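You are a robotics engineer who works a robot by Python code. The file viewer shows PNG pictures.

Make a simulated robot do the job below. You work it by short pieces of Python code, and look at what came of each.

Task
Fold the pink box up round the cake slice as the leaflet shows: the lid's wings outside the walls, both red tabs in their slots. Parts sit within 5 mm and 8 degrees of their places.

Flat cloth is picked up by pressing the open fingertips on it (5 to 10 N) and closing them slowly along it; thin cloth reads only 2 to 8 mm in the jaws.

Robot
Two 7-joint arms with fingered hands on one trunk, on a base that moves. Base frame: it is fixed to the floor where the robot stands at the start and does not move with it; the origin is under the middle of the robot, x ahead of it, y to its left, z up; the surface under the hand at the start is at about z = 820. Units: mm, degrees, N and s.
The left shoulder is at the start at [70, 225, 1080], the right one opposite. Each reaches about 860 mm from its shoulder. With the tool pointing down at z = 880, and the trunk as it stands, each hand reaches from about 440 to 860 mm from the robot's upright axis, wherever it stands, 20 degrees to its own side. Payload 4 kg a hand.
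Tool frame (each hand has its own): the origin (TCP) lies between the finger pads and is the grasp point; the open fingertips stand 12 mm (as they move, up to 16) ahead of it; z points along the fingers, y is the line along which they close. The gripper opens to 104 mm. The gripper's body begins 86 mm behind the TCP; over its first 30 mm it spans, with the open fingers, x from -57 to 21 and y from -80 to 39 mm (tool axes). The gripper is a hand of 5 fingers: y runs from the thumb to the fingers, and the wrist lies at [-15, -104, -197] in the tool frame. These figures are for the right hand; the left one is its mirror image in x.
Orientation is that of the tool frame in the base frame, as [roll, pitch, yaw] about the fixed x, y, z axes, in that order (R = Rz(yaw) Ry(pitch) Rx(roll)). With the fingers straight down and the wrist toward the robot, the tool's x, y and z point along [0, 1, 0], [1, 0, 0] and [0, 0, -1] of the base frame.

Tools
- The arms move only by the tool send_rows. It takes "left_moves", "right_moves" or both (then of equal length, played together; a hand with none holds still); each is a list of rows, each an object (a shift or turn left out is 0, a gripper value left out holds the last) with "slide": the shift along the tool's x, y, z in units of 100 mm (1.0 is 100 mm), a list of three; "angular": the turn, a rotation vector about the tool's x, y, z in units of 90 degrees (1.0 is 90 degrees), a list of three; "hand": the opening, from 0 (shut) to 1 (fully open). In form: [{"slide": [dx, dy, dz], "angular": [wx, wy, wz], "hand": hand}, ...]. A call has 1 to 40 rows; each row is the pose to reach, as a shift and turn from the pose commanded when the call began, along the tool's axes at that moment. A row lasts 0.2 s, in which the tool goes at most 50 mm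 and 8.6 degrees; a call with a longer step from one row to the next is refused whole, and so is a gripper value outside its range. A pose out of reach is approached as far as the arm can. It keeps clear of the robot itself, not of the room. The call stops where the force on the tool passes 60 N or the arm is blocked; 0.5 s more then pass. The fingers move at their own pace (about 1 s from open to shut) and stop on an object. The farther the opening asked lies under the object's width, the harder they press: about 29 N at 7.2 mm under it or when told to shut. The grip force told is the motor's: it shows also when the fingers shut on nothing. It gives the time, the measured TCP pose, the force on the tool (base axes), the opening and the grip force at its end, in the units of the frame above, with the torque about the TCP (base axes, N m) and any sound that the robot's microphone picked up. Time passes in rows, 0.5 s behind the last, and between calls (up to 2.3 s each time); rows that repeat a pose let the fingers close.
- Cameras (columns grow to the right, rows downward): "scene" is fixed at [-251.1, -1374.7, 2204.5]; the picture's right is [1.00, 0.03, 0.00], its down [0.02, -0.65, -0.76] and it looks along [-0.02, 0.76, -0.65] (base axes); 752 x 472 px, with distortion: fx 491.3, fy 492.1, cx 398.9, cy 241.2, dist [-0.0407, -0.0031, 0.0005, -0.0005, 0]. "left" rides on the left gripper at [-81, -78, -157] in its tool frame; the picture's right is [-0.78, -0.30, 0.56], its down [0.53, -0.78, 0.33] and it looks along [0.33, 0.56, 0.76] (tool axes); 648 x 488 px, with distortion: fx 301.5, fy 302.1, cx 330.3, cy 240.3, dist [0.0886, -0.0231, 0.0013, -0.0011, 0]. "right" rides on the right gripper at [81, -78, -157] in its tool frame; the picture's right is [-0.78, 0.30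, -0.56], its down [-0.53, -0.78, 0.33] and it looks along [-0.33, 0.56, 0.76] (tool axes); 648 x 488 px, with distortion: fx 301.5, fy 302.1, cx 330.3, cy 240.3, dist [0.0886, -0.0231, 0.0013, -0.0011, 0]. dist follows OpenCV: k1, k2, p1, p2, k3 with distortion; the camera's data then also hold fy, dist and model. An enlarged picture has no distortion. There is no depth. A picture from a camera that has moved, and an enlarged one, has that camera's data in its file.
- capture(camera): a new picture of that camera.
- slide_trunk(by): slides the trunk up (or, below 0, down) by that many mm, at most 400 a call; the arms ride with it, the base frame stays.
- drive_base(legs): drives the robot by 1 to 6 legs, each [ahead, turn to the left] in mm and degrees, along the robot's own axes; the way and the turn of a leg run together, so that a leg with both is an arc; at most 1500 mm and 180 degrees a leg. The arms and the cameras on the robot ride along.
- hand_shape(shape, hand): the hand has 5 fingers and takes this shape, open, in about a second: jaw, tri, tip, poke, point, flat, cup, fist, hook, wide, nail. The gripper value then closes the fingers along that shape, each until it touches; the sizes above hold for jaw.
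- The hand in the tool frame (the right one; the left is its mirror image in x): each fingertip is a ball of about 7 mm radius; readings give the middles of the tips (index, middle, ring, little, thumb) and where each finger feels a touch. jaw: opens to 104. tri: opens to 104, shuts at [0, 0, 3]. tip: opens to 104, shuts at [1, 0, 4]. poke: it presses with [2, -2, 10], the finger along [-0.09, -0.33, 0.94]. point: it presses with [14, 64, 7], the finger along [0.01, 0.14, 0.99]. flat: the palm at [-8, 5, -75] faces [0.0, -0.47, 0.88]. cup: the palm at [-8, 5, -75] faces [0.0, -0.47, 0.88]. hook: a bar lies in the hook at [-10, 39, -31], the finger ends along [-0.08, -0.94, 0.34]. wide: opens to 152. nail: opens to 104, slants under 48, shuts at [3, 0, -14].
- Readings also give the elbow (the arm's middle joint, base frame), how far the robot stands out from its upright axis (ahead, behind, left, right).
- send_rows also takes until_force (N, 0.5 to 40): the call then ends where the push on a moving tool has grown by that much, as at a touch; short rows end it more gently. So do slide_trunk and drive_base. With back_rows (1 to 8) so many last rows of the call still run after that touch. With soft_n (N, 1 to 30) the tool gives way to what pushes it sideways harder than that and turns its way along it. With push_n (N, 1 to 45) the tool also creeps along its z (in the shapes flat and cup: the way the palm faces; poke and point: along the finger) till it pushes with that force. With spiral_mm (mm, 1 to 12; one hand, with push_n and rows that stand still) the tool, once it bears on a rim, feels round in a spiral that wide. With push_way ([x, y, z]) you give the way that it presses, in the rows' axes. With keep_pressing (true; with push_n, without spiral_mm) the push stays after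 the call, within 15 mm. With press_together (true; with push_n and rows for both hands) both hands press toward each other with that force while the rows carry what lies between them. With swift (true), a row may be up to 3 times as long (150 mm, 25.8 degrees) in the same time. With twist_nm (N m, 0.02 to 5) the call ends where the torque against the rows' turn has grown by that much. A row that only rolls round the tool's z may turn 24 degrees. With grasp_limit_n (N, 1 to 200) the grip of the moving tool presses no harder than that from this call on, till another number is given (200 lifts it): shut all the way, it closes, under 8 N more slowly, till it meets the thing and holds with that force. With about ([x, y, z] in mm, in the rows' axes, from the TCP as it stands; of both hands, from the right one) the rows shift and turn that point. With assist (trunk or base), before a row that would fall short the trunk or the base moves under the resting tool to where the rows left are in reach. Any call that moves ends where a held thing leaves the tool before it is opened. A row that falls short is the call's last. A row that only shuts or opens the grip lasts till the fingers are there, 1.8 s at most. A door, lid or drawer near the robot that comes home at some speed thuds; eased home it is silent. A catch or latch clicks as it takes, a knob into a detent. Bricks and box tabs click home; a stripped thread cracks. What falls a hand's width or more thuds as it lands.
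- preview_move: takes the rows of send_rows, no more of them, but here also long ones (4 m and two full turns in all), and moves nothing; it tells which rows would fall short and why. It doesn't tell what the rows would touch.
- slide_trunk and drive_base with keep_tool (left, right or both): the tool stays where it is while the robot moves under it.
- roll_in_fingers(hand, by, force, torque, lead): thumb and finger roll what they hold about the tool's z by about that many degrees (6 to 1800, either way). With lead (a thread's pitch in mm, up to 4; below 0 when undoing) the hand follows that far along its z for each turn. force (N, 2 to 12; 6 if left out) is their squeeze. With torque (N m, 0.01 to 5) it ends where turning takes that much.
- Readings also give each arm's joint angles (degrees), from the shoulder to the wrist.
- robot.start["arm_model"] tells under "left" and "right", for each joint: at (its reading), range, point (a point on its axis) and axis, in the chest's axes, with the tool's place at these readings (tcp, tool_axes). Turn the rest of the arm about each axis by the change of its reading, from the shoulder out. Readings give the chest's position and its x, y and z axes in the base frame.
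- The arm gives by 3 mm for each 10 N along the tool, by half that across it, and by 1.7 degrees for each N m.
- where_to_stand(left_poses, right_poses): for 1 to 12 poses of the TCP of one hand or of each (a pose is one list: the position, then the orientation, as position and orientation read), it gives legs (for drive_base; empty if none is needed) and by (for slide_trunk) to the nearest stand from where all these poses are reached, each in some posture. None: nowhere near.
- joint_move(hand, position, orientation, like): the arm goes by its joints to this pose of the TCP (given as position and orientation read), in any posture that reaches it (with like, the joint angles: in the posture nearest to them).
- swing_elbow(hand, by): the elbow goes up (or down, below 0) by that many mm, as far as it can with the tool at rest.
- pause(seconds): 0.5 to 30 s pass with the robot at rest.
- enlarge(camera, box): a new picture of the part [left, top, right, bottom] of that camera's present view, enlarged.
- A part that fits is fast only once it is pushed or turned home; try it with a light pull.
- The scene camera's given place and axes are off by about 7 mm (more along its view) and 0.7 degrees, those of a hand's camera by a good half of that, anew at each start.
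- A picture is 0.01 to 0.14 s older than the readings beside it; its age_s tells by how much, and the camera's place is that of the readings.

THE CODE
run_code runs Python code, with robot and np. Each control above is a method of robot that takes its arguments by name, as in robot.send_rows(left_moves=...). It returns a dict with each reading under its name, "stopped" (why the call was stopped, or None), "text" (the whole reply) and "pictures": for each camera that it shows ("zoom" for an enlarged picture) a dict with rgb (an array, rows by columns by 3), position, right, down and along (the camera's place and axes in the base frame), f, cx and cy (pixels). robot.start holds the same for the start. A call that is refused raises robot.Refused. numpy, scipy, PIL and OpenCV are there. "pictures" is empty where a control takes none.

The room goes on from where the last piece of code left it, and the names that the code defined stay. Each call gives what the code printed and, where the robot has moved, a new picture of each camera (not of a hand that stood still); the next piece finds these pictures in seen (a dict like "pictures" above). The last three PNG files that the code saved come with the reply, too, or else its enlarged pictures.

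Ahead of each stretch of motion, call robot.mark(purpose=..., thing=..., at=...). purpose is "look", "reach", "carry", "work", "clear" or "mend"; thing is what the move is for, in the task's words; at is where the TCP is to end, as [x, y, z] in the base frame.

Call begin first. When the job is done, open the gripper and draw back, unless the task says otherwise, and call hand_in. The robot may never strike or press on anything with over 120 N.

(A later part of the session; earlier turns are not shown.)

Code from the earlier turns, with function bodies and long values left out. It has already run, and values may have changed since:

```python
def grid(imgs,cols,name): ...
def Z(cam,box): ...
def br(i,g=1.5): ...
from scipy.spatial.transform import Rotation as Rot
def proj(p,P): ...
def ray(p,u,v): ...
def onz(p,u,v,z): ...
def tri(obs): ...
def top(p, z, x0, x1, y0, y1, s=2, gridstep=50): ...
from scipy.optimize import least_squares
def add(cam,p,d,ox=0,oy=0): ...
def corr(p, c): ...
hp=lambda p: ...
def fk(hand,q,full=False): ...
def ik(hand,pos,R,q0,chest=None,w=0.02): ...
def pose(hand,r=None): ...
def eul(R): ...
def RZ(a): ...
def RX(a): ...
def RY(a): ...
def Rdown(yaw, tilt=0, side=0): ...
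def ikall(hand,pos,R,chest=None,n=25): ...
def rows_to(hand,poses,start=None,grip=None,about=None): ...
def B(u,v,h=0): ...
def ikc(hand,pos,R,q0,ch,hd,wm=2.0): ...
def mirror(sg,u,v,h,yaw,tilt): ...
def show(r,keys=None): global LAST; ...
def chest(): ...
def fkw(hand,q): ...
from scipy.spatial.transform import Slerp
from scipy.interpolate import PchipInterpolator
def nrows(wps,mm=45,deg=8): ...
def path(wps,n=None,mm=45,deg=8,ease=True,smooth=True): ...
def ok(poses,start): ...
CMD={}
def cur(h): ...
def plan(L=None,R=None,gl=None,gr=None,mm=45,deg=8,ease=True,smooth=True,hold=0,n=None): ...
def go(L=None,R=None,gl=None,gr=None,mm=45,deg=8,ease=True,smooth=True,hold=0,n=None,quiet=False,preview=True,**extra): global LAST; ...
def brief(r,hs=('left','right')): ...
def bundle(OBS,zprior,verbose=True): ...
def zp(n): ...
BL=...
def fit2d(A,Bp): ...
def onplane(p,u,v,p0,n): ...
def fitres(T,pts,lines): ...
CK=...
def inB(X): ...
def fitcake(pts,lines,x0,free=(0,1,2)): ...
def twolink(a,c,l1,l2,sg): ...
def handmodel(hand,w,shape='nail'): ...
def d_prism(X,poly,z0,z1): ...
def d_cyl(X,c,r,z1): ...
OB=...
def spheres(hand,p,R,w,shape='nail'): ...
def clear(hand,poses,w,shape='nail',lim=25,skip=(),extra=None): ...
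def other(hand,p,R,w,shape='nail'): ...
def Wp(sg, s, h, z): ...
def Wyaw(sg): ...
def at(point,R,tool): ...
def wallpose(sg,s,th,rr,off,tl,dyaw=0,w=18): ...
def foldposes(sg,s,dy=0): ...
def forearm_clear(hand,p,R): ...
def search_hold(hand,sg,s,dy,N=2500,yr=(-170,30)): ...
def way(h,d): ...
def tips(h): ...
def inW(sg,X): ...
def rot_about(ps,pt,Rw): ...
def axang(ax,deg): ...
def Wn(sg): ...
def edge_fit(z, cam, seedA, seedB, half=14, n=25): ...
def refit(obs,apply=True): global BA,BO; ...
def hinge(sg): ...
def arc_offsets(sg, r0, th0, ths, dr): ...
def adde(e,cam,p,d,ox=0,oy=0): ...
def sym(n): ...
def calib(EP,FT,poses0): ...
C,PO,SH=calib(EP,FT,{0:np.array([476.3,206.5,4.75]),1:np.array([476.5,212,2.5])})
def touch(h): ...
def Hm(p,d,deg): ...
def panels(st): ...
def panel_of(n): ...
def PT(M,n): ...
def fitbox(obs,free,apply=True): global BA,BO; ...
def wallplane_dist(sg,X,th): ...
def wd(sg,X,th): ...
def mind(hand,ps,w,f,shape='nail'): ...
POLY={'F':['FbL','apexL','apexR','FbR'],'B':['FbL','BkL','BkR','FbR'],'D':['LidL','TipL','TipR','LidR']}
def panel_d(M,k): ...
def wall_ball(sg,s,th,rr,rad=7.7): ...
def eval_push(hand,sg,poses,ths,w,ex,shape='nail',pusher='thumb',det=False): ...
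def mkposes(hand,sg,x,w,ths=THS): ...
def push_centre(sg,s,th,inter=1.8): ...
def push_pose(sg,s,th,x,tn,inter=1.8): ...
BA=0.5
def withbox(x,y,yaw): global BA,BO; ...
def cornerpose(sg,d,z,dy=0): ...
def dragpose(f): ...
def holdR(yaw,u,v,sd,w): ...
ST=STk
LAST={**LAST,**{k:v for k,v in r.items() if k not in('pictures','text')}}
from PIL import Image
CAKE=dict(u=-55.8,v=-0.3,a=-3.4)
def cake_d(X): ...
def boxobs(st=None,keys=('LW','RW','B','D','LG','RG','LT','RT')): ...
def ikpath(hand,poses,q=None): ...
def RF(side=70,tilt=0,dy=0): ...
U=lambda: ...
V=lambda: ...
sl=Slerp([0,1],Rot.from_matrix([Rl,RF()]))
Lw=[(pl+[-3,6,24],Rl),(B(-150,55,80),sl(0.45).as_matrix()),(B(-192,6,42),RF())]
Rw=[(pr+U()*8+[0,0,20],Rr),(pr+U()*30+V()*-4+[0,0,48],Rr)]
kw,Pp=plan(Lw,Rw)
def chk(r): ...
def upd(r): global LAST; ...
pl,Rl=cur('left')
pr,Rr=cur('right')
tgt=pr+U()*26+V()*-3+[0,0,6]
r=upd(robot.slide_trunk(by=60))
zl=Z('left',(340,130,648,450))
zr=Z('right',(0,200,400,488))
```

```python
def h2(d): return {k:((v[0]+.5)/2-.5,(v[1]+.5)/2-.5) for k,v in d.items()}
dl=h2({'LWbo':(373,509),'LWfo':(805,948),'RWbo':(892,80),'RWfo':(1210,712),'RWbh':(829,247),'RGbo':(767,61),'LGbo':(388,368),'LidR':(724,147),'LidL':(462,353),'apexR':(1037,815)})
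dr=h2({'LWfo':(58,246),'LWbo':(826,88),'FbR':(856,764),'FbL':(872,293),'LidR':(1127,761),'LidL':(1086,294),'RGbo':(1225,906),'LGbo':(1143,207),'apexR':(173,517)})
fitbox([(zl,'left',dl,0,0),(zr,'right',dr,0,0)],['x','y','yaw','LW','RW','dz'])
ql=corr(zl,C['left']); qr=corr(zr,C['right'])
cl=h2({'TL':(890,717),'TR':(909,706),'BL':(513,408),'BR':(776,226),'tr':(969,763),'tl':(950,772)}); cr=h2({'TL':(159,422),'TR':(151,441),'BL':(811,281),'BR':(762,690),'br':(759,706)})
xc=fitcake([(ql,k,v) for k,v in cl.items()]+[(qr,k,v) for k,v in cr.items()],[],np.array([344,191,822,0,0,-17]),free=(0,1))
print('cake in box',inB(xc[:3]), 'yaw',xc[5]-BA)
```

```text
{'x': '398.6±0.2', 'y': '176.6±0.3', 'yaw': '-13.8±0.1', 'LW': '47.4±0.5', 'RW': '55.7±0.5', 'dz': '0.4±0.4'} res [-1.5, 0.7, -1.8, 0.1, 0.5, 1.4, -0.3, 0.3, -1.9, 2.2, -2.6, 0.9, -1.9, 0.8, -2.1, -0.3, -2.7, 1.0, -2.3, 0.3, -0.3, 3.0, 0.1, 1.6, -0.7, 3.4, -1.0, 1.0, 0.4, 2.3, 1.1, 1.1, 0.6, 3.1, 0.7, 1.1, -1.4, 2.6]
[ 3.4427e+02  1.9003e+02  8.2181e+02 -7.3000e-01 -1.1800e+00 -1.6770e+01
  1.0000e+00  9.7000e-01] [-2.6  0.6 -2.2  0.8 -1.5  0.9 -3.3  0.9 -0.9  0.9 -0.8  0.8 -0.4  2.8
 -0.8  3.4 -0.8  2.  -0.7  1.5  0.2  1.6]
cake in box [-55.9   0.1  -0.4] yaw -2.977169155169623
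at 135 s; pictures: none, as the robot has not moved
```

```python
CAKE.update(u=-55.9,v=0.1,a=-3.0)
pl,Rl=cur('left')
sl=Slerp([0,1],Rot.from_matrix([Rl,RF()]))
Lw=[(B(-170,42,70),sl(0.62).as_matrix()),(B(-178,6,40),sl(0.95).as_matrix()),(B(-150,2.5,33),RF())]
kw,Pp=plan(Lw,gl=[90,40,0,0,0])
print(len(Pp['left']),clear('left',Pp['left'],[104,50,0,0,0],shape='tri',extra=boxobs()))
print(ikpath('left',Pp['left'][::3]))
pv=robot.preview_move(**kw)['text']; print(pv)
if 'would fall short' not in pv:
    robot.mark(purpose='mend',thing='cake slice: reach its tip to push it back to its place',at=Lw[-1][0].round().tolist())
    r=upd(robot.hand_shape(shape='tri',hand='left')); chk(r); print(r['left_fingertips'])
    r=upd(go(L=Lw,gl=[90,40,0,0,0]))
```

```text
16 {'LW': (7.4, 'thumbtip', 15), 'cake': (12.0, 'indextip', 15), 'RW': (5.4, 'indextip', 15)}
[([30, 42, -69, 134, -4, -70, 53], np.float64(0.0)), ([14, 43, -64, 137, -17, -61, 37], np.float64(0.0)), ([3, 48, -63, 137, -32, -45, 26], np.float64(0.0)), ([-1, 53, -66, 133, -49, -31, 22], np.float64(0.0)), ([-2, 52, -66, 128, -60, -20, 14], np.float64(0.0)), ([0, 47, -64, 121, -46, -10, -10], np.float64(0.0))]
every row is in reach
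left fingertips at the last pose, as now bent (base frame): [[234.0, 190.0, 859.0], [215.0, 229.0, 880.0], [214.0, 232.0, 897.0], [212.0, 234.0, 910.0], [247.0, 248.0, 859.0]]
[[-7.7, 59.4, 3.4], [9.4, 55.1, 5.2], [25.2, -7.0, -54.9], [35.9, -7.7, -62.3], [-0.5, -57.9, 2.8]]
time: 140.1 | left_position: [253.0, 213.9, 854.4] | left_orientation: [179.9, -70.0, -13.7] | left_wrist_force: [0.1, 0.5, 0.3] | left_torque: [0.0, -0.02, 0.06] | left_grip_width: 0.2 | left_grip_force: 29.1 | left_fingertips: [[-9.9, 2.8, 3.9], [8.1, 1.0, 2.1], [25.0, -5.9, -63.2], [36.4, -5.9, -69.1], [1.0, 0.3, 1.2]] | left_joint angles: [46.3, 45.9, -118.8, 120.4, -70.0, -39.9, 33.6] | left joints allow a turn about the tool's z of: [150.0, -210.0]
at 140 s; pictures: scene, left
```

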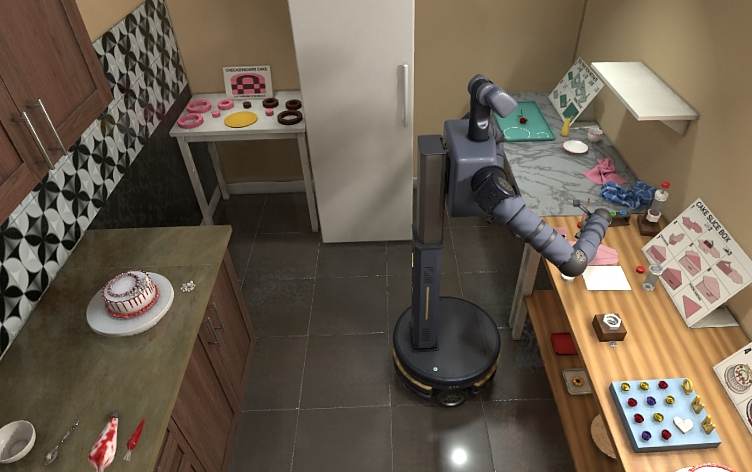

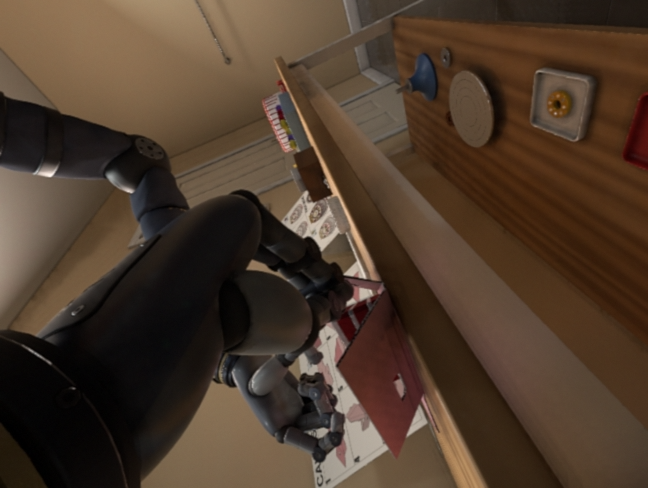

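```python
r=upd(go(L=[(B(-137,3.2,35),RF())],gl=16,n=3)); chk(r)
print([inB(t) for t in tips('left')])
z1=Z('right',(0,270,130,400)); z2=Z('left',(290,240,430,400))
grid([z1['rgb'],z2['rgb']],2,'a.png')
```

```text
time: 142.3 | left_position: [265.5, 213.7, 857.2] | left_orientation: [179.4, -70.0, -13.5] | left_wrist_force: [0.4, 0.4, -0.6] | left_torque: [-0.01, 0.01, -0.02] | left_grip_width: 14.8 | left_grip_force: 0.1 | left_fingertips: [[-9.6, 15.6, 4.0], [9.0, 15.3, 4.3], [24.3, -7.6, -55.5], [35.1, -8.1, -61.9], [-0.2, -16.0, 2.7]] | left_joint angles: [47.5, 45.5, -117.7, 119.8, -68.6, -38.4, 34.0] | left joints allow a turn about the tool's z of: [150.0, -220.0]
[array([-137.6,  -11.3,   24.7]), array([-131. ,  -10.9,   42. ]), array([-181.8,   12.3,   76.8]), array([-184.2,   12.9,   89.1]), array([-135.5,   20.3,   33.8])]
at 142 s; pictures: scene, left, a.png
```

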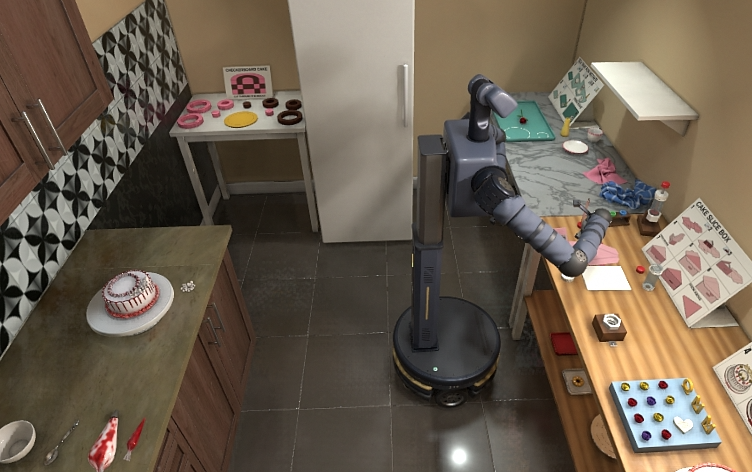

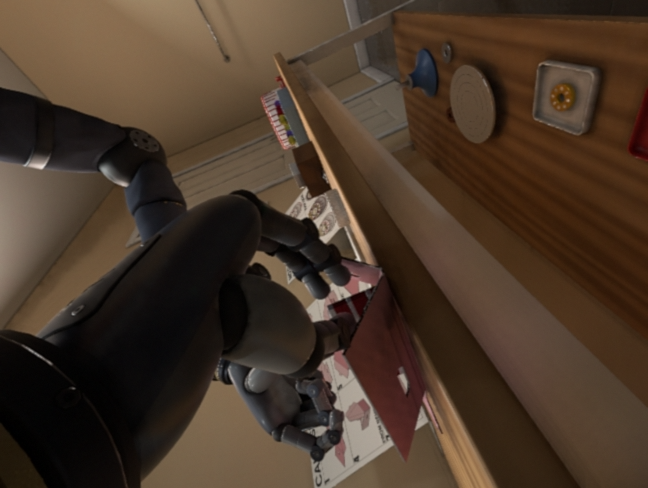

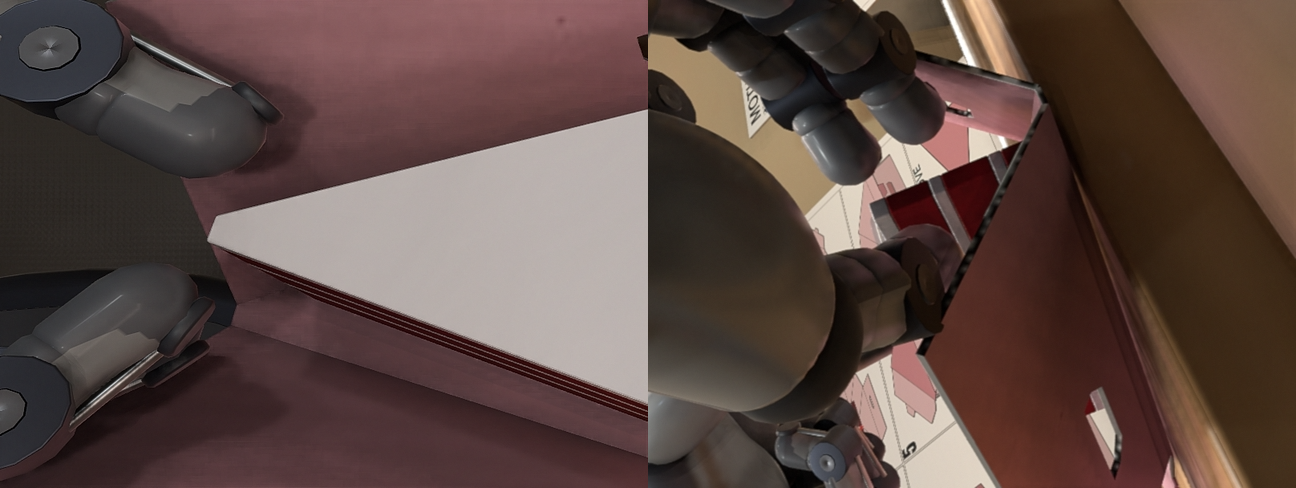

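```python
def cake2(u,v,a):
    def f(X):
        def P(x,y):
            w=RZ(a)@np.array([x,y,0]); return B(u+w[0],v+w[1])[:2]
        return d_prism(X,[P(-70.4,-2),P(38,-40.8),P(38,40.8),P(-70.4,2)],820,864.2)
    return f
def tri_tips(p,R,w): return np.array([p+R@np.array(t) for t in ([-9.6,w/2+8,4],[9,w/2+8,4.3],[-0.2,-w/2-8.4,2.7])])
for w in(4,7):
  for tilt,z0 in((0,35),(-10,35),(-15,36)):
    R=RF(70,tilt); f=cake2(-45.7,-0.3,-0.5)
    def res(x):
        T=tri_tips(B(x[0],x[1],z0),R,w); d=f(T)-[7,7,7.7]; return [min(d[0],d[1]),d[2]]
    s=least_squares(res,[-110,0]); p=B(*s.x,z0)
    print(w,tilt,s.x.round(1),s.fun.round(2),[inB(t).tolist() for t in tri_tips(p,R,w)],clear('left',[(p,R)],w,shape='tri',extra=boxobs(),skip=('cake',)))
```

```text
4 0 [-119.9   -0.4] [-0.  0.] [[-119.4, -10.4, 24.6], [-112.7, -10.4, 42.0], [-117.4, 10.0, 33.9]] {'table': (22.8, 'indextip', 0), 'LW': (3.7, 'thumb1', 0), 'RW': (-2.7, 'index', 0)}
4 -10 [-121.9   -0.8] [0. 0.] [[-121.4, -12.5, 26.5], [-114.8, -9.4, 43.6], [-119.4, 9.2, 32.1]] {'LW': (2.5, 'thumb', 0), 'RW': (-1.2, 'index', 0)}
4 -15 [-122.3   -0.7] [-0. -0.] [[-121.8, -13.1, 28.6], [-115.2, -8.6, 45.3], [-119.8, 9.0, 32.2]] {'LW': (1.6, 'thumb', 0), 'RW': (0.5, 'index', 0)}
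7 0 [-115.7   -0.4] [0. 0.] [[-115.2, -11.9, 24.6], [-108.5, -11.9, 42.0], [-113.2, 11.5, 33.9]] {'table': (22.0, 'indextip', 0), 'LW': (0.5, 'thumb1', 0), 'RW': (-7.1, 'index2', 0)}
7 -10 [-117.7   -0.8] [ 0. -0.] [[-117.3, -13.9, 26.8], [-110.6, -10.9, 43.9], [-115.3, 10.7, 31.8]] {'table': (24.4, 'indextip', 0), 'LW': (-1.1, 'thumb1', 0), 'RW': (-4.7, 'index2', 0)}
7 -15 [-118.1   -0.6] [0. 0.] [[-117.6, -14.4, 28.9], [-111.0, -9.9, 45.7], [-115.6, 10.6, 31.8]] {'LW': (-1.3, 'thumb1', 0), 'RW': (-2.9, 'index2', 0)}
at 142 s; pictures: none, as the robot has not moved
```

```python
R=RF(70,-13)
Lw=[(B(-134.5,3.0,36),R),(B(-131,2.6,36),R),(B(-121.6,-0.9,36),R)]
robot.mark(purpose='mend',thing='cake slice: push it back to the middle of the floor panel',at=Lw[-1][0].round().tolist())
r=upd(go(L=Lw,gl=4.5,n=8,ease=False)); chk(r)
print([inB(t) for t in tips('left')])
zr=Z('right',(0,200,400,488)); Image.fromarray(zr['rgb']).resize((1296,976),Image.BICUBIC).save('b.png')
```

```text
time: 144.4 | left_position: [280.4, 203.9, 857.7] | left_orientation: [145.7, -66.5, 18.0] | left_wrist_force: [0.7, 0.1, 0.6] | left_torque: [0.02, 0.02, 0.01] | left_grip_width: 5.1 | left_grip_force: 0.1 | left_fingertips: [[-8.0, 8.5, 4.5], [9.0, 10.0, 4.1], [24.3, -7.3, -55.1], [35.1, -8.1, -61.9], [0.1, -9.6, 2.5]] | left_joint angles: [45.4, 44.7, -115.0, 113.3, -88.2, -38.4, 61.7] | left joints allow a turn about the tool's z of: [170.0, -230.0]
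[array([-119.8,  -12. ,   28.6]), array([-114.4,   -9.8,   44.7]), array([-164.9,   14.9,   74.3]), array([-167.6,   18.6,   86.3]), array([-118.9,    7.5,   32.6])]
at 144 s; pictures: scene, left, b.png
```

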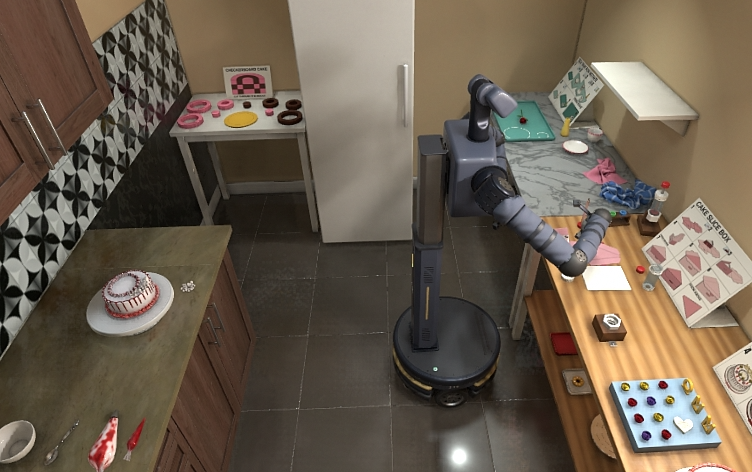

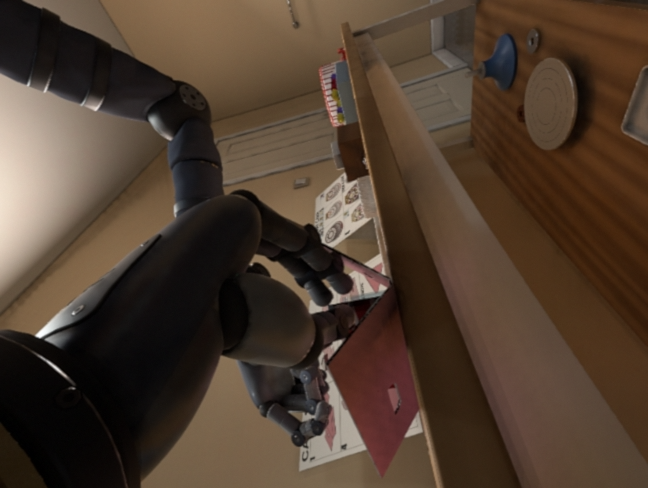

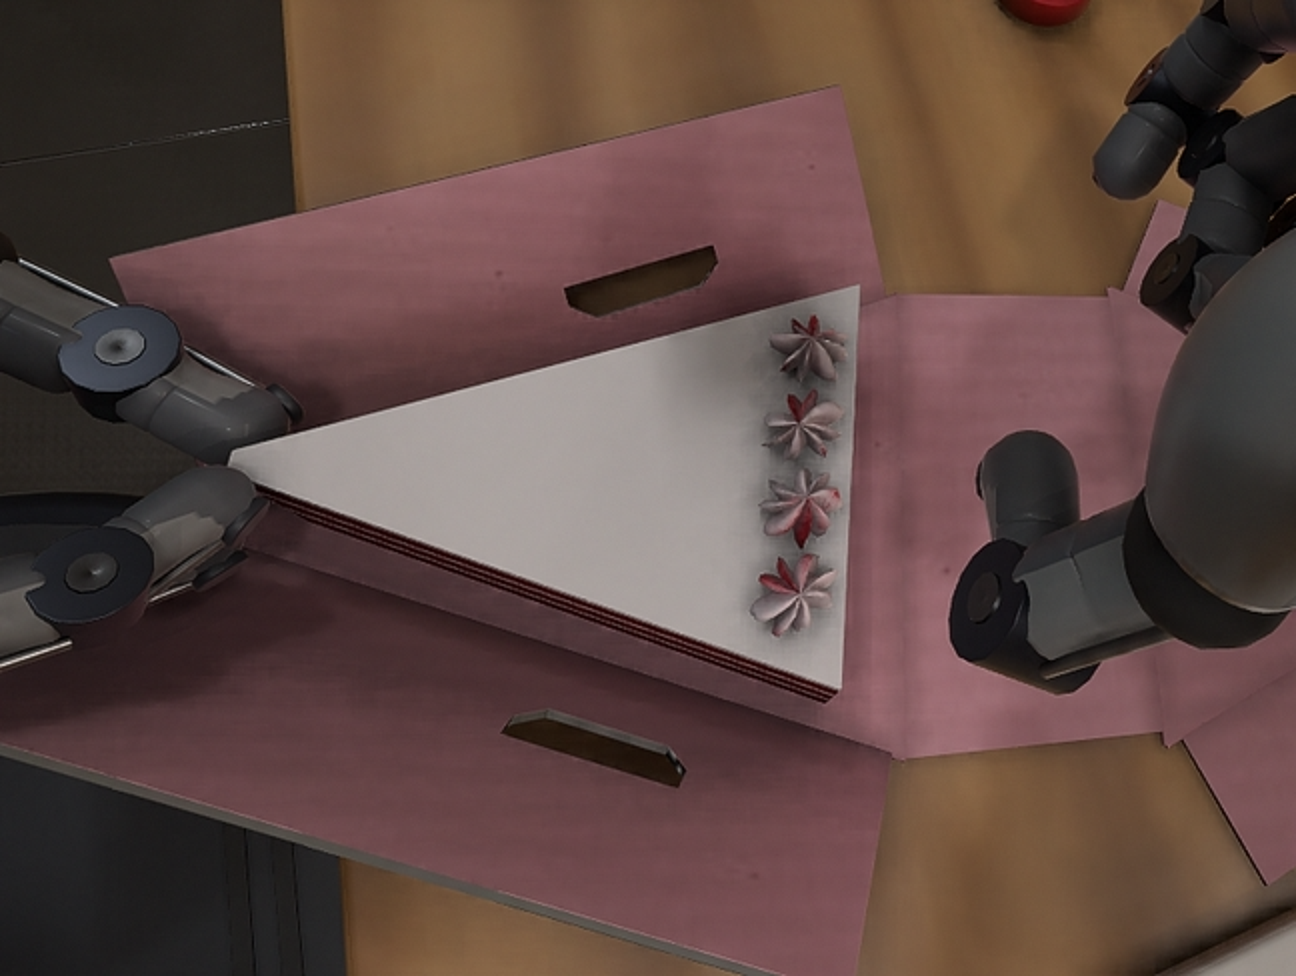

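```python
dr=h2({'LWfo':(108,259),'LWbo':(839,87),'FbR':(903,757),'FbL':(896,294),'LidR':(1166,745),'LidL':(1107,289),'RGbo':(1267,884),'LGbo':(1159,200)})
fitbox([(zr,'right',dr,0,0)],['x','y','yaw','LW'])
qr=corr(zr,C['right'])
def cakefrom(q,d,z=864.3):
    P={k:onz(q,*v,z) for k,v in d.items()}
    def f(x): return np.concatenate([(B(x[0],x[1])+RZ(BA+x[2])@np.array(CK[k],float)*[1,0.98,1])[:2]-P[k][:2] for k in P])
    s=least_squares(f,[-50,0,0]); print('cake',s.x.round(1),s.fun.round(1)); CAKE.update(u=s.x[0],v=s.x[1],a=s.x[2])
cakefrom(qr,h2({'TL':(233,450),'BL':(859,286),'BR':(841,688)}))
print([inB(t) for t in tips('left')], [inB(t) for t in tips('right')])
M=panels(ST)
for n in ['RT2','RT3','apexL']: print(n,PT(M,n).round(1))
```

```text
{'x': '406.6±0.2', 'y': '175.8±0.2', 'yaw': '-12.1±0.1', 'LW': '40.2±1.3'} res [0.6, 0.6, 0.2, -0.0, -0.9, 1.1, -1.0, -0.9, 0.0, 0.0, 0.6, -0.9, -0.0, 0.1, 0.2, -0.4]
cake [-52.1  -0.2  -2.5] [-0.1 -0.3  0.5  0.3 -0.4 -0. ]
[array([-128.1,   -9.2,   28.6]), array([-122.7,   -7.3,   44.7]), array([-172.4,   19. ,   74.3]), array([-175. ,   22.8,   86.3]), array([-126.6,   10.2,   32.6])] [array([35.1, 41.8, 93. ]), array([ 39.6,   0.9, 121.9]), array([ 54.8,  -8.6, 123.3]), array([ 66.4, -14.5, 126.6]), array([  8.7, -17.1,  93.2])]
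RT2 [509.9  71.3 822.7]
RT3 [529.5  74.3 822.7]
apexL [271.5 206.4 822.5]
at 144 s; pictures: none, as the robot has not moved
```

```python
Rh=Rdown(BA+58,7,14); tn=(0.2,31.5,-12.8)
ph=at(B(85,12,10),Rh,tn)
kw,Pp=plan(R=[(ph[0]+[0,0,25],Rh),ph])
print(len(Pp['right']),clear('right',Pp['right'],47,extra=boxobs()))
robot.mark(purpose='mend',thing='pink box: hold its lid down on the table',at=ph[0].round().tolist())
r=upd(go(R=[(ph[0]+[0,0,25],Rh),ph],quiet=True)); chk(r)
r=upd(go(R=[(ph[0]-[0,0,2],Rh)],n=2,hold=2,push_n=6,keep_pressing=True,push_way=way('right',[0,0,-1]))); chk(r)
print([inB(t) for t in tips('right')])
```

```text
3 {'table': (6.6, 'indextip', 2), 'B': (12.2, 'thumbtip', 2), 'D': (3.9, 'indextip', 2), 'LG': (15.1, 'index3', 2), 'RG': (20.2, 'thumbtip', 2)}
time: 146.8 | right_position: [468.0, 148.1, 820.4] | right_orientation: [-173.3, -13.8, 134.3] | right_wrist_force: [-0.2, -0.1, 5.7] | right_mean force: [0.42, -0.4, 5.45] | right_still pressing with: 6 | right_torque: [0.12, -0.1, -0.01] | right_grip_width: 50.3 | right_grip_force: 0.0 | right_fingertips: [[1.1, 30.9, -12.3], [-8.9, -4.2, -46.9], [-25.1, -6.9, -54.4], [-36.1, -7.8, -62.0], [0.9, -33.0, -12.6]] | right_touch: [[-4.0, 27.1, -5.8], -, -, -, -] | right_joint angles: [52.5, 30.7, -74.8, 79.9, 69.3, -47.7, 8.2] | right joints allow a turn about the tool's z of: [140.0, -70.0]
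[array([84.5, 12. ,  6.8]), array([ 83.1, -24.1,  41.8]), array([ 96.8, -35.4,  45.5]), array([107.1, -42.3,  50.3]), array([ 51. , -41.9,  14.3])]
at 147 s; pictures: scene, right
```

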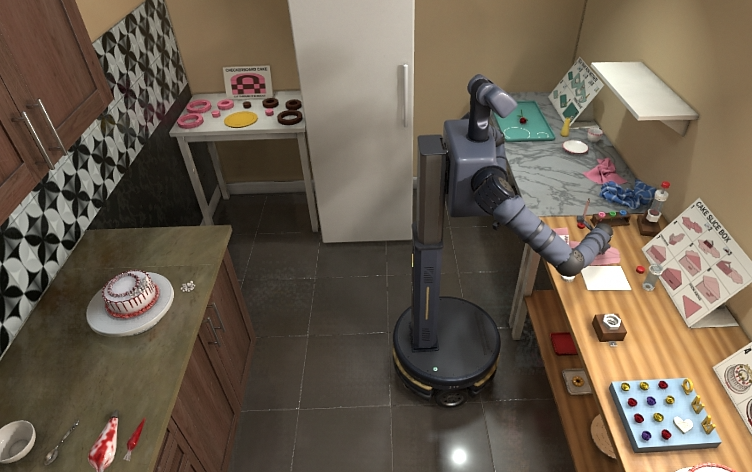

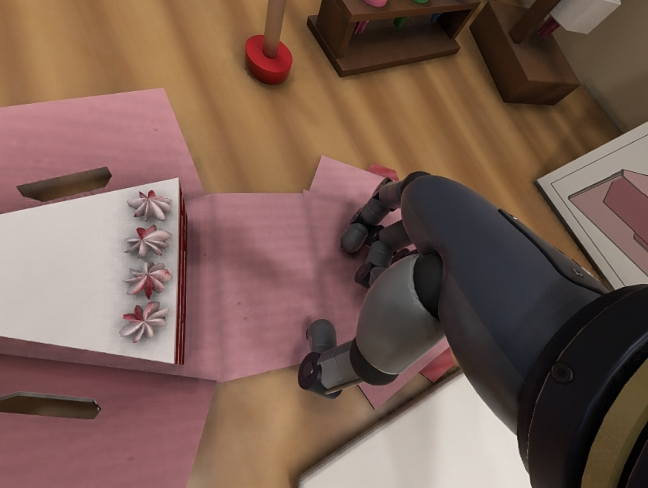

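```python
pl,Rl=cur('left'); T=tips('left'); piv=(T[4]+T[1])/2
p2,R2=rot_about((pl,Rl),piv,Rot.from_rotvec(V()*np.radians(8)).as_matrix())
p2=p2+U()*6.6+V()*-2.6
print(R2[:,2],Rl[:,2])
robot.mark(purpose='mend',thing='cake slice: push it back to the middle of the floor panel',at=p2.round().tolist())
r=upd(go(L=[(p2,R2)],n=4,ease=False)); chk(r)
print([inB(t) for t in tips('left')])
zr=Z('right',(0,80,400,430)); Image.fromarray(zr['rgb']).resize((1296,976),Image.BICUBIC).save('b.png')
```

```text
[ 0.83995685 -0.28722536 -0.46040643] [ 0.89422994 -0.29882179 -0.33325419]
time: 148.8 | left_position: [286.2, 201.2, 858.2] | left_orientation: [153.6, -59.3, 10.9] | left_wrist_force: [-0.9, 0.4, 0.8] | left_torque: [-0.01, 0.01, 0.01] | left_grip_width: 5.1 | left_grip_force: 0.1 | left_fingertips: [[-8.0, 8.5, 4.5], [9.0, 10.0, 4.1], [24.3, -7.3, -55.1], [35.1, -8.1, -61.9], [0.1, -9.6, 2.5]] | left_touch: [-, [8.1, 4.3, 7.0], -, -, -] | left_joint angles: [49.6, 45.0, -114.7, 116.9, -73.7, -32.8, 56.9] | left joints allow a turn about the tool's z of: [130.0, -230.0]
[array([-122.9,  -10.7,   29. ]), array([-115.2,   -8.6,   44.1]), array([-160.2,   17.7,   80.4]), array([-161.2,   21.3,   92.6]), array([-120.8,    8.8,   32.8])]
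at 149 s; pictures: scene, left, b.png
```

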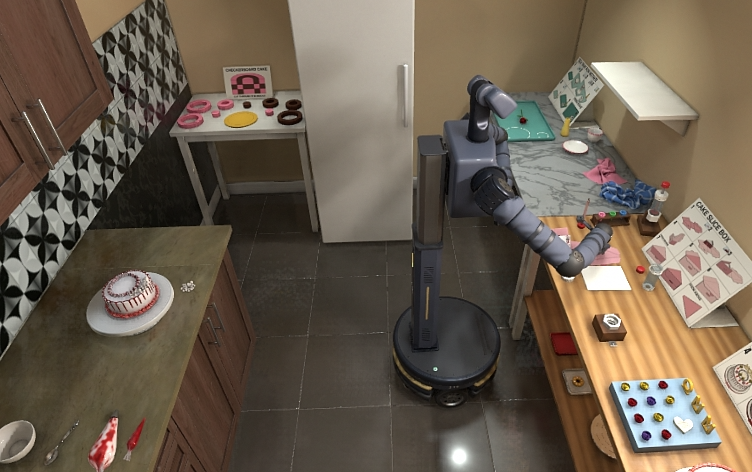

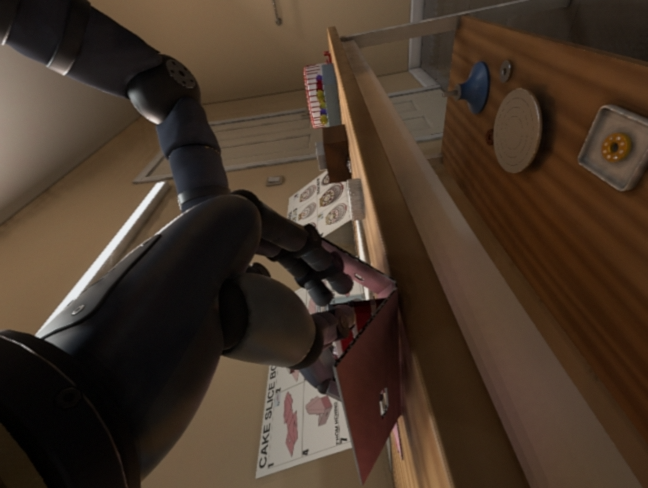

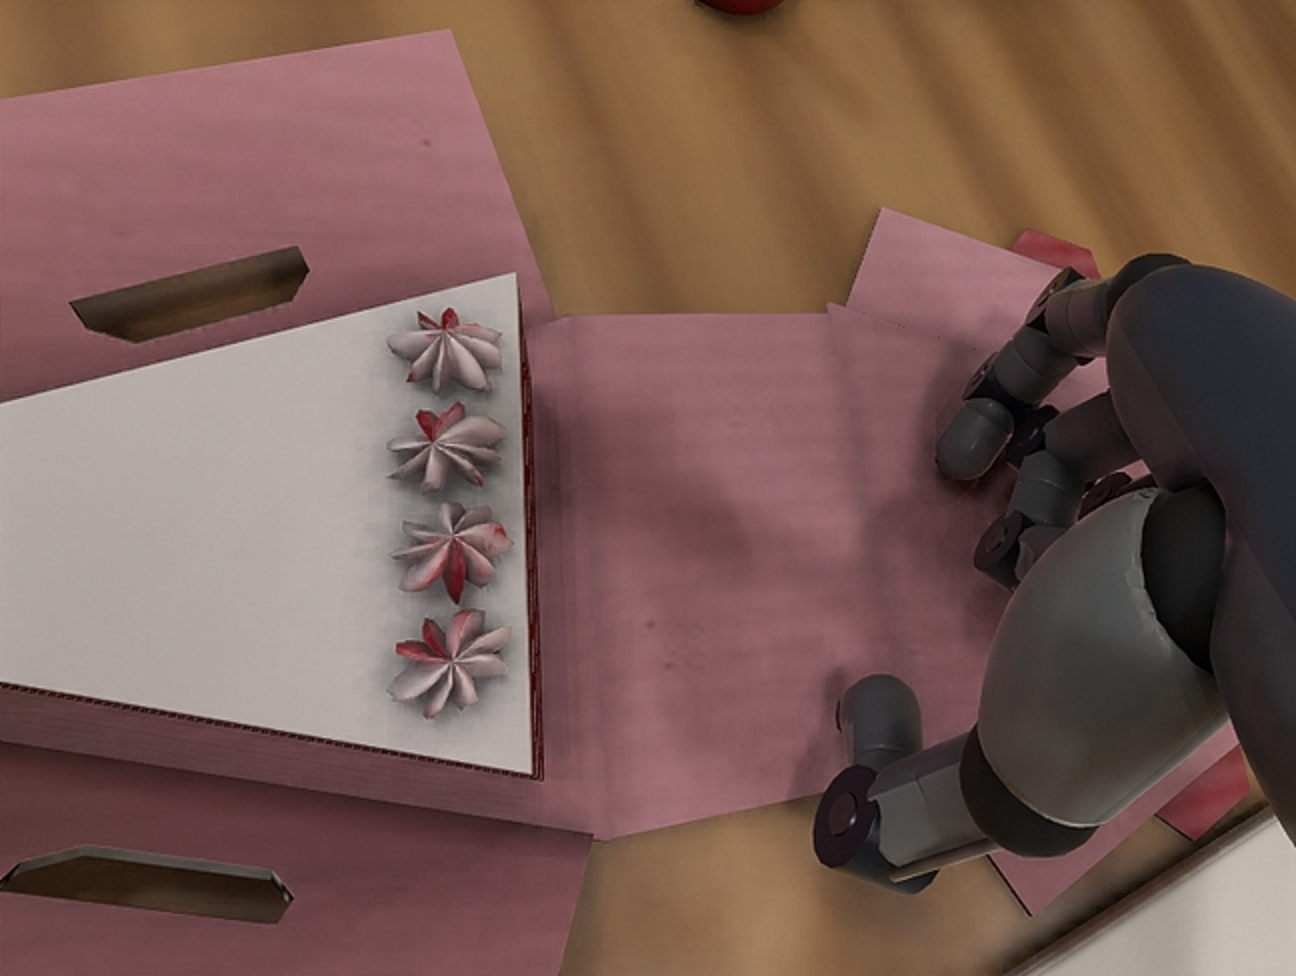

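```python
dr=h2({'LWbo':(450,29),'FbR':(608,839),'FbL':(571,316),'LidL':(828,303),'RGbo':(1031,915),'LGbo':(882,208),'LT2':(1028,229),'RT2':(1197,841)})
fitbox([(zr,'right',dr,0,0)],['x','y','yaw','LW','dz'])
qr=corr(zr,C['right'])
for k,v in h2({'BL':(515,272),'BR':(532,775)}).items(): print(k,inB(onz(qr,*v,864.2+ST['dz'])))
for k,v in h2({'br':(544,779),'mid':(537,490),'FbR':(608,839),'FbL':(571,316)}).items(): print(k,inB(onz(qr,*v,822.2+ST['dz'])))
for k,v in h2({'l':(0,403),'r':(0,683)}).items(): print(k,inB(onz(qr,*v,864.2+ST['dz'])))
```

```text
{'x': '408.2±0.3', 'y': '176.3±0.4', 'yaw': '-12.0±0.2', 'LW': '39.5±4.2', 'dz': '-0.5±0.5'} res [0.5, 1.3, -0.4, 0.7, -1.1, -0.8, 0.5, -0.1, 0.6, -0.1, 0.4, -0.2, -0.0, -0.4, -0.8, -0.0]
BL [-8.3 38.7 41.5]
BR [ -9.6 -41.9  41.5]
br [ -9.7 -41.5  -0.5]
mid [-8.1 13.8 -0.5]
FbR [  0.4 -53.9  -0.5]
FbL [ 0.9 53.5 -0.5]
l [-72.3  17.7  41.5]
r [-68.4 -19.9  41.5]
at 149 s; pictures: none, as the robot has not moved
```

```python
CAKE.update(u=-47,v=-1.0,a=-1.0); ST['dz']=0; ST['LW']=41
def seq(hand,keys,smooth=True):
    # keys: list of (pose, opening, nrows); returns poses and openings, one per row
    P=[cur(hand)]+[k[0] for k in keys]; G=[LAST[hand+'_grip_width']]+[k[1] for k in keys]; T=np.r_[0,np.cumsum([k[2] for k in keys])]
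    t=np.arange(1,T[-1]+1); Ps=np.array([p[0] for p in P])
    pp=PchipInterpolator(T,Ps)(t) if smooth and len(P)>2 else np.stack([np.interp(t,T,Ps[:,k]) for k in range(3)],1)
    RR=Slerp(T,Rot.from_matrix([p[1] for p in P]))(t).as_matrix()
    return list(zip(pp,RR)),np.interp(t,T,G)
def run(L=None,R=None,quiet=False,**extra):
    kw={}
    for h,s in(('left',L),('right',R)):
        if s is not None: kw[h+'_moves']=rows_to(h,s[0],cur(h),None if s[1] is None else np.clip(np.array(s[1])/104,0,1))
    pv=robot.preview_move(**kw)['text']
    if 'would fall short' in pv: print('NOT MOVED:',pv); raise RuntimeError('short')
    r=upd(robot.send_rows(**kw,**extra))
    for h,s in(('left',L),('right',R)):
        if s is None: continue
        if r['stopped'] or any(k in extra for k in('push_n','soft_n')): CMD.pop(h,None)
        else: CMD[h]=s[0][-1]
    if not quiet: brief(r,[h for h,s in(('left',L),('right',R)) if s is not None])
    if r['stopped']: print('STOPPED',r['stopped'])
    return r
R0=RF(70,0)
keys=[((B(-158,0,42),RF(66,-8)),5,3),((B(-172,1,32),RF(70,-3)),60,2),((B(-170,2,23),R0),104,3),((B(-133,2,21),R0),104,3)]
sL=seq('left',keys)
for p,w in zip(*sL): print(inB(p[0]),round(w),clear('left',[p],w,shape='tri',extra=boxobs(keys=('LW','RW'))))
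print(ikpath('left',sL[0][::3]))
```

```text
[-137.5   -0.9   40.4] 5 {'cake': (9.8, 'indextip', 0), 'LW': (15.5, 'thumb2', 0), 'RW': (3.2, 'index', 0)}
[-148.6   -0.5   41.8] 5 {'cake': (19.9, 'indextip', 0), 'LW': (16.4, 'thumbtip', 0), 'RW': (4.0, 'indextip', 0)}
[-158.    0.   42.] 5 {'LW': (17.7, 'thumbtip', 0), 'RW': (10.1, 'indextip', 0)}
[-167.1    0.5   38. ] 32 {'LW': (10.9, 'thumbtip', 0), 'RW': (7.8, 'indextip', 0)}
[-172.    1.   32.] 60 {'LW': (10.3, 'thumbtip', 0), 'RW': (10.2, 'indextip', 0)}
[-171.8    1.4   28.2] 75 {'LW': (11.6, 'thumbtip', 0), 'RW': (13.9, 'indextip', 0)}
[-171.1    1.7   25. ] 89 {'LW': (15.1, 'thumbtip', 0), 'RW': (19.3, 'indextip', 0)}
[-170.    2.   23.] 104 {'LW': (19.5, 'thumbtip', 0)}
[-163.9    2.2   22. ] 104 {'LW': (17.6, 'thumbtip', 0), 'RW': (23.3, 'indextip', 0)}
[-150.4    2.1   21.3] 104 {'table': (18.2, 'thumbtip', 0), 'LW': (12.2, 'thumb2', 0), 'RW': (18.9, 'curl', 0)}
[-133.    2.   21.] 104 {'table': (15.2, 'thumbtip', 0), 'LW': (4.3, 'thumb2', 0), 'RW': (4.4, 'curl', 0)}
[([32, 49, -96, 119, -71, -23, 43], np.float64(0.0)), ([11, 50, -78, 122, -70, -18, 23], np.float64(0.0)), ([-1, 47, -66, 120, -63, -13, 7], np.float64(0.0)), ([-1, 44, -63, 118, -46, -10, -11], np.float64(0.0))]
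at 149 s; pictures: none, as the robot has not moved
```

```python
robot.mark(purpose='reach',thing='side walls of the pink box at the apex',at=keys[-1][0][0].round().tolist())
r=run(L=sL); chk(r)
print([inB(t) for t in tips('left')])
```

```text
time: 152.2 | left_position: [279.9, 206.2, 841.6] | left_orientation: [179.8, -69.9, -11.6] | left_wrist_force: [-1.1, -0.7, -0.8] | left_torque: [-0.02, 0.0, 0.0] | left_grip_width: 96.6 | left_grip_force: 0.0 | left_fingertips: [[-7.9, 53.8, 3.2], [9.0, 59.2, 3.4], [24.3, -7.3, -55.1], [35.1, -8.1, -61.9], [-0.4, -59.7, 0.9]] | left_joint angles: [46.3, 42.4, -116.5, 116.0, -67.1, -40.0, 34.4] | left joints allow a turn about the tool's z of: [160.0, -200.0]
[array([-131.2,  -51.1,   10.9]), array([-125.2,  -56.5,   26.8]), array([-175.1,    9.9,   61.1]), array([-177.8,   10.7,   73.6]), array([-131.2,   62.4,   18.6])]
at 153 s; pictures: scene, left
```

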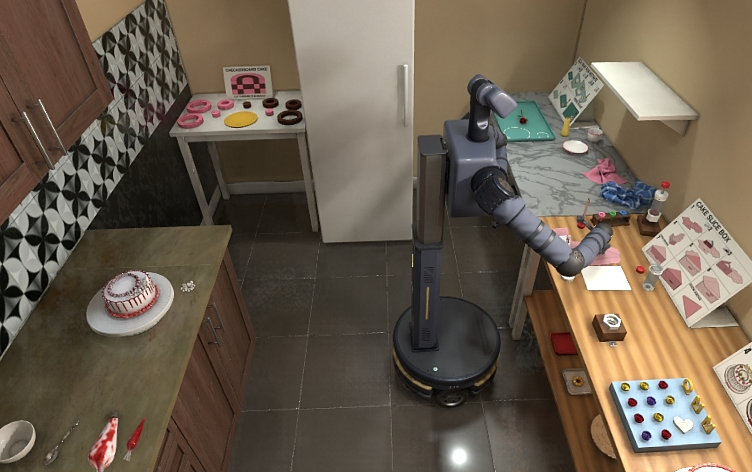

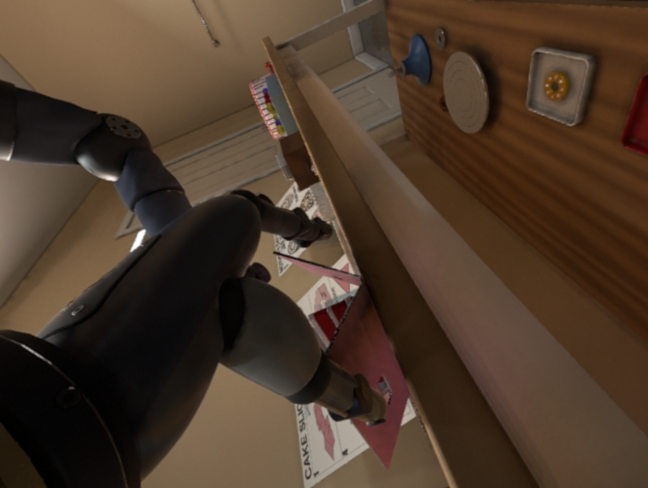

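```python
from PIL import ImageDraw
def overlay(z,cam,st=None,keys=None,scale=2,extra=(),name='a.png'):
    q=corr(z,C[cam]); M=panels(st or ST); im=Image.fromarray(z['rgb']).resize((z['rgb'].shape[1]*scale,z['rgb'].shape[0]*scale),Image.BICUBIC); d=ImageDraw.Draw(im)
    for k in keys or POLY:
        W=np.array([(M[k]@np.array([*BL[n],0,1]))[:3] for n in POLY[k]]); W=np.vstack([W,W[:1]])
        W=np.vstack([np.linspace(a,b,12) for a,b in zip(W[:-1],W[1:])]); okk=(W-q['position'])@q['along']>20
        uv=(proj(q,W)+.5)*scale-.5
        for a,b,o in zip(uv[:-1],uv[1:],okk[:-1]&okk[1:]):
            if o: d.line([tuple(a),tuple(b)],fill=(0,255,0),width=1)
    for X in extra:
        a=(proj(q,X)[0]+.5)*scale-.5; d.ellipse([a[0]-3,a[1]-3,a[0]+3,a[1]+3],outline=(255,255,0))
    if name: im.save(name)
    return np.array(im)
zl=Z('left',(230,200,470,480))
overlay(zl,'left',keys=['F','LW','RW'],extra=tips('left'));
```

```text
at 155 s; pictures: a.png
```

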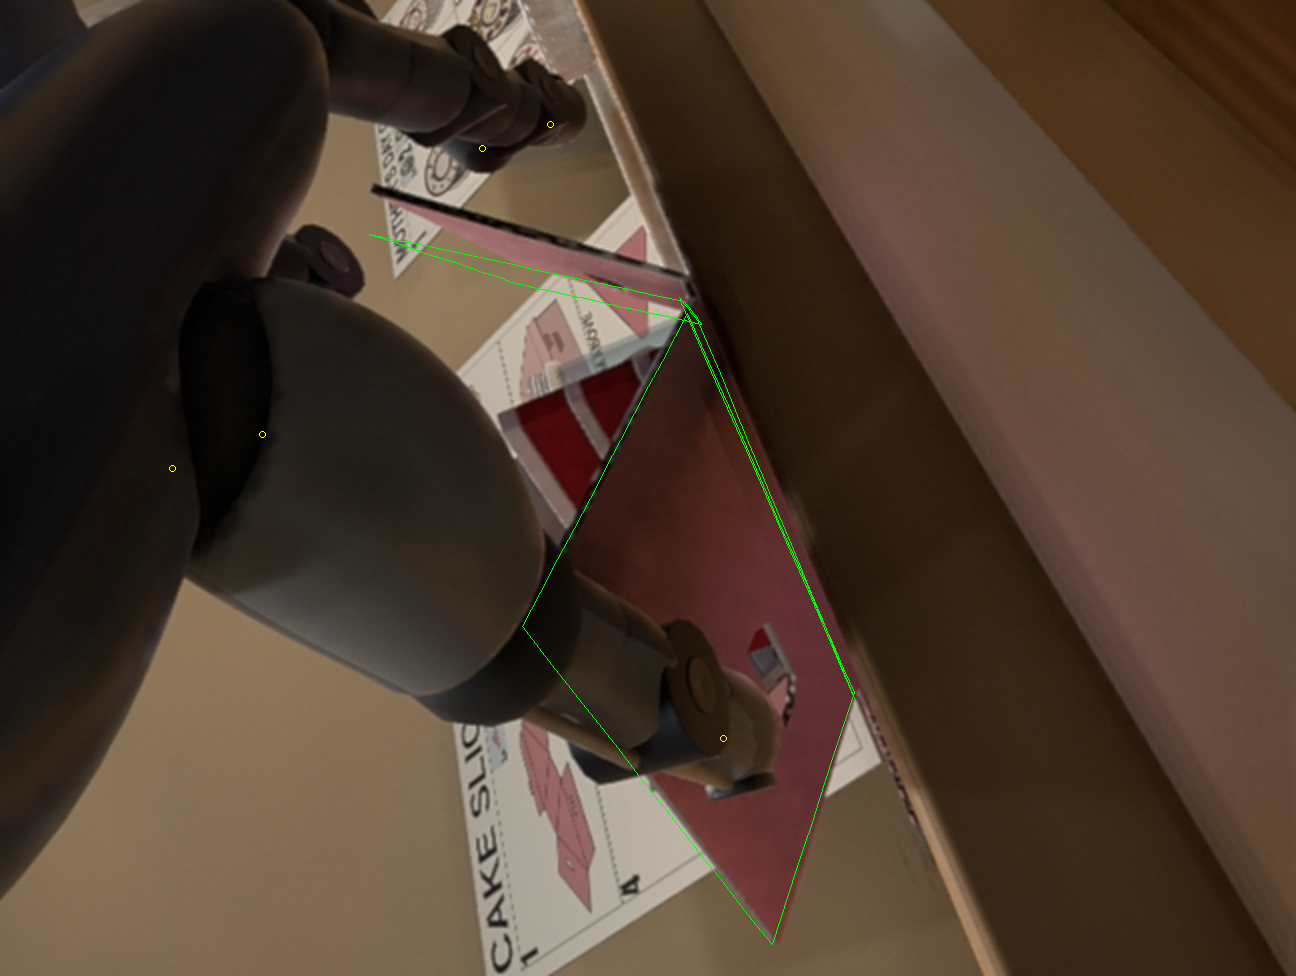

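```python
keys=[((B(-133,2,21),R0),70,2),((B(-133,-1.5,24),R0),25,4),((B(-133,-2,26),R0),7,3),((B(-133,-2,26),R0),7,1)]
sL=seq('left',keys)
robot.mark(purpose='work',thing='side walls of the pink box: stand them upright and hold them at the apex',at=keys[-1][0][0].round().tolist())
r=run(L=sL,grasp_limit_n=10); chk(r)
print([inB(t) for t in tips('left')])
p_=robot.capture(camera='right')['pictures']['right']; Image.fromarray(p_['rgb']).save('b.png')
```

```text
time: 159.7 | left_position: [278.4, 201.5, 847.7] | left_orientation: [179.8, -70.0, -11.6] | left_wrist_force: [-0.5, 0.8, -0.7] | left_torque: [0.0, -0.01, -0.02] | left_grip_width: 27.2 | left_grip_force: 4.8 | left_fingertips: [[-7.9, 20.5, 3.3], [9.0, 20.6, 2.6], [25.3, -5.4, -63.9], [36.4, -5.5, -69.6], [-1.2, -14.5, 1.3]] | left_touch: [-, [10.1, 13.6, 4.5], -, -, [0.5, -9.8, 3.9]] | left_joint angles: [46.5, 42.2, -116.4, 117.1, -65.4, -40.3, 32.6] | left joints allow a turn about the tool's z of: [130.0, -200.0]
[array([-131.7,  -22.8,   17. ]), array([-126.6,  -22.8,   33.1]), array([-183.6,    3. ,   71.1]), array([-185.2,    3.2,   83.5]), array([-131.4,   12.2,   23.9])]
at 160 s; pictures: scene, left, b.png
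```

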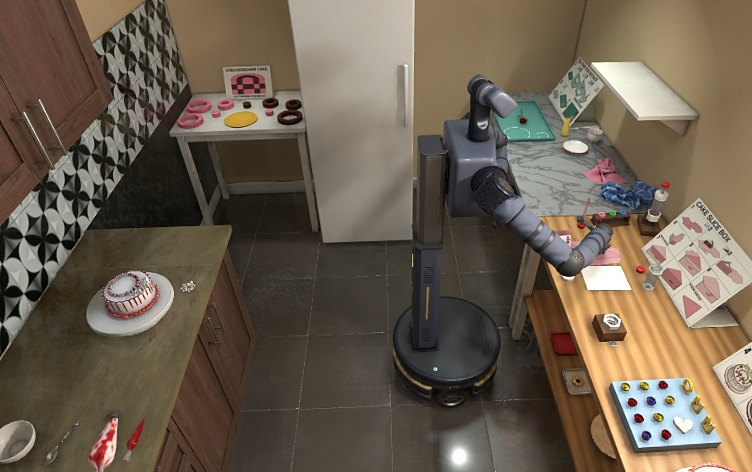

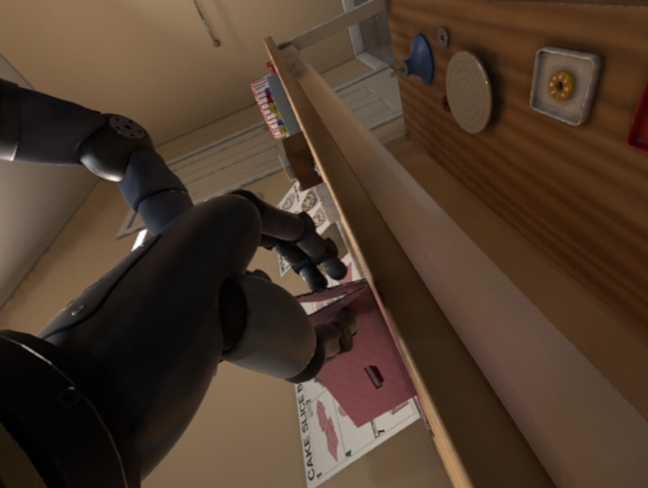

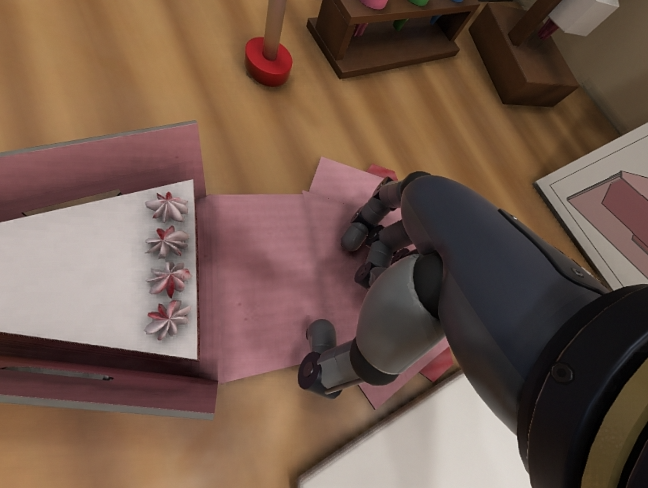

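```python
sL=seq('left',[((B(-133,-0.5,26),R0),0,1),((B(-133,-0.5,26),R0),0,2)]); sL=(sL[0],[0,0,0])
r=run(L=sL,grasp_limit_n=10); chk(r)
print([inB(t) for t in tips('left')])
zr=Z('right',(0,80,400,430)); Image.fromarray(zr['rgb']).resize((1296,976),Image.BICUBIC).save('b.png')
zl=Z('left',(250,220,450,440)); Image.fromarray(zl['rgb']).resize((1296,976),Image.BICUBIC).save('a.png')
```

```text
time: 160.5 | left_position: [279.1, 203.5, 847.5] | left_orientation: [179.8, -69.9, -11.6] | left_wrist_force: [-0.2, 1.3, -0.8] | left_mean force: [-0.82, 0.49, -0.43] | left_torque: [0.0, 0.0, 0.01] | left_grip_width: 24.4 | left_grip_force: 4.9 | left_fingertips: [[-8.6, 18.8, 2.8], [8.6, 19.2, 3.5], [25.0, -4.6, -62.9], [36.4, -5.5, -69.6], [-1.2, -13.7, 1.9]] | left_touch: [-, [9.0, 12.5, 4.9], -, -, [0.9, -7.9, 4.0]] | left_joint angles: [46.6, 42.4, -116.4, 117.1, -65.6, -40.2, 32.8] | left joints allow a turn about the tool's z of: [130.0, -200.0]
[array([-132.2,  -18.9,   16.3]), array([-125.6,  -19.4,   32.2]), array([-182.4,    4.4,   70.4]), array([-184.8,    5.2,   83.4]), array([-130.6,   13.5,   23.5])]
at 161 s; pictures: scene, left, b.png, a.png
```

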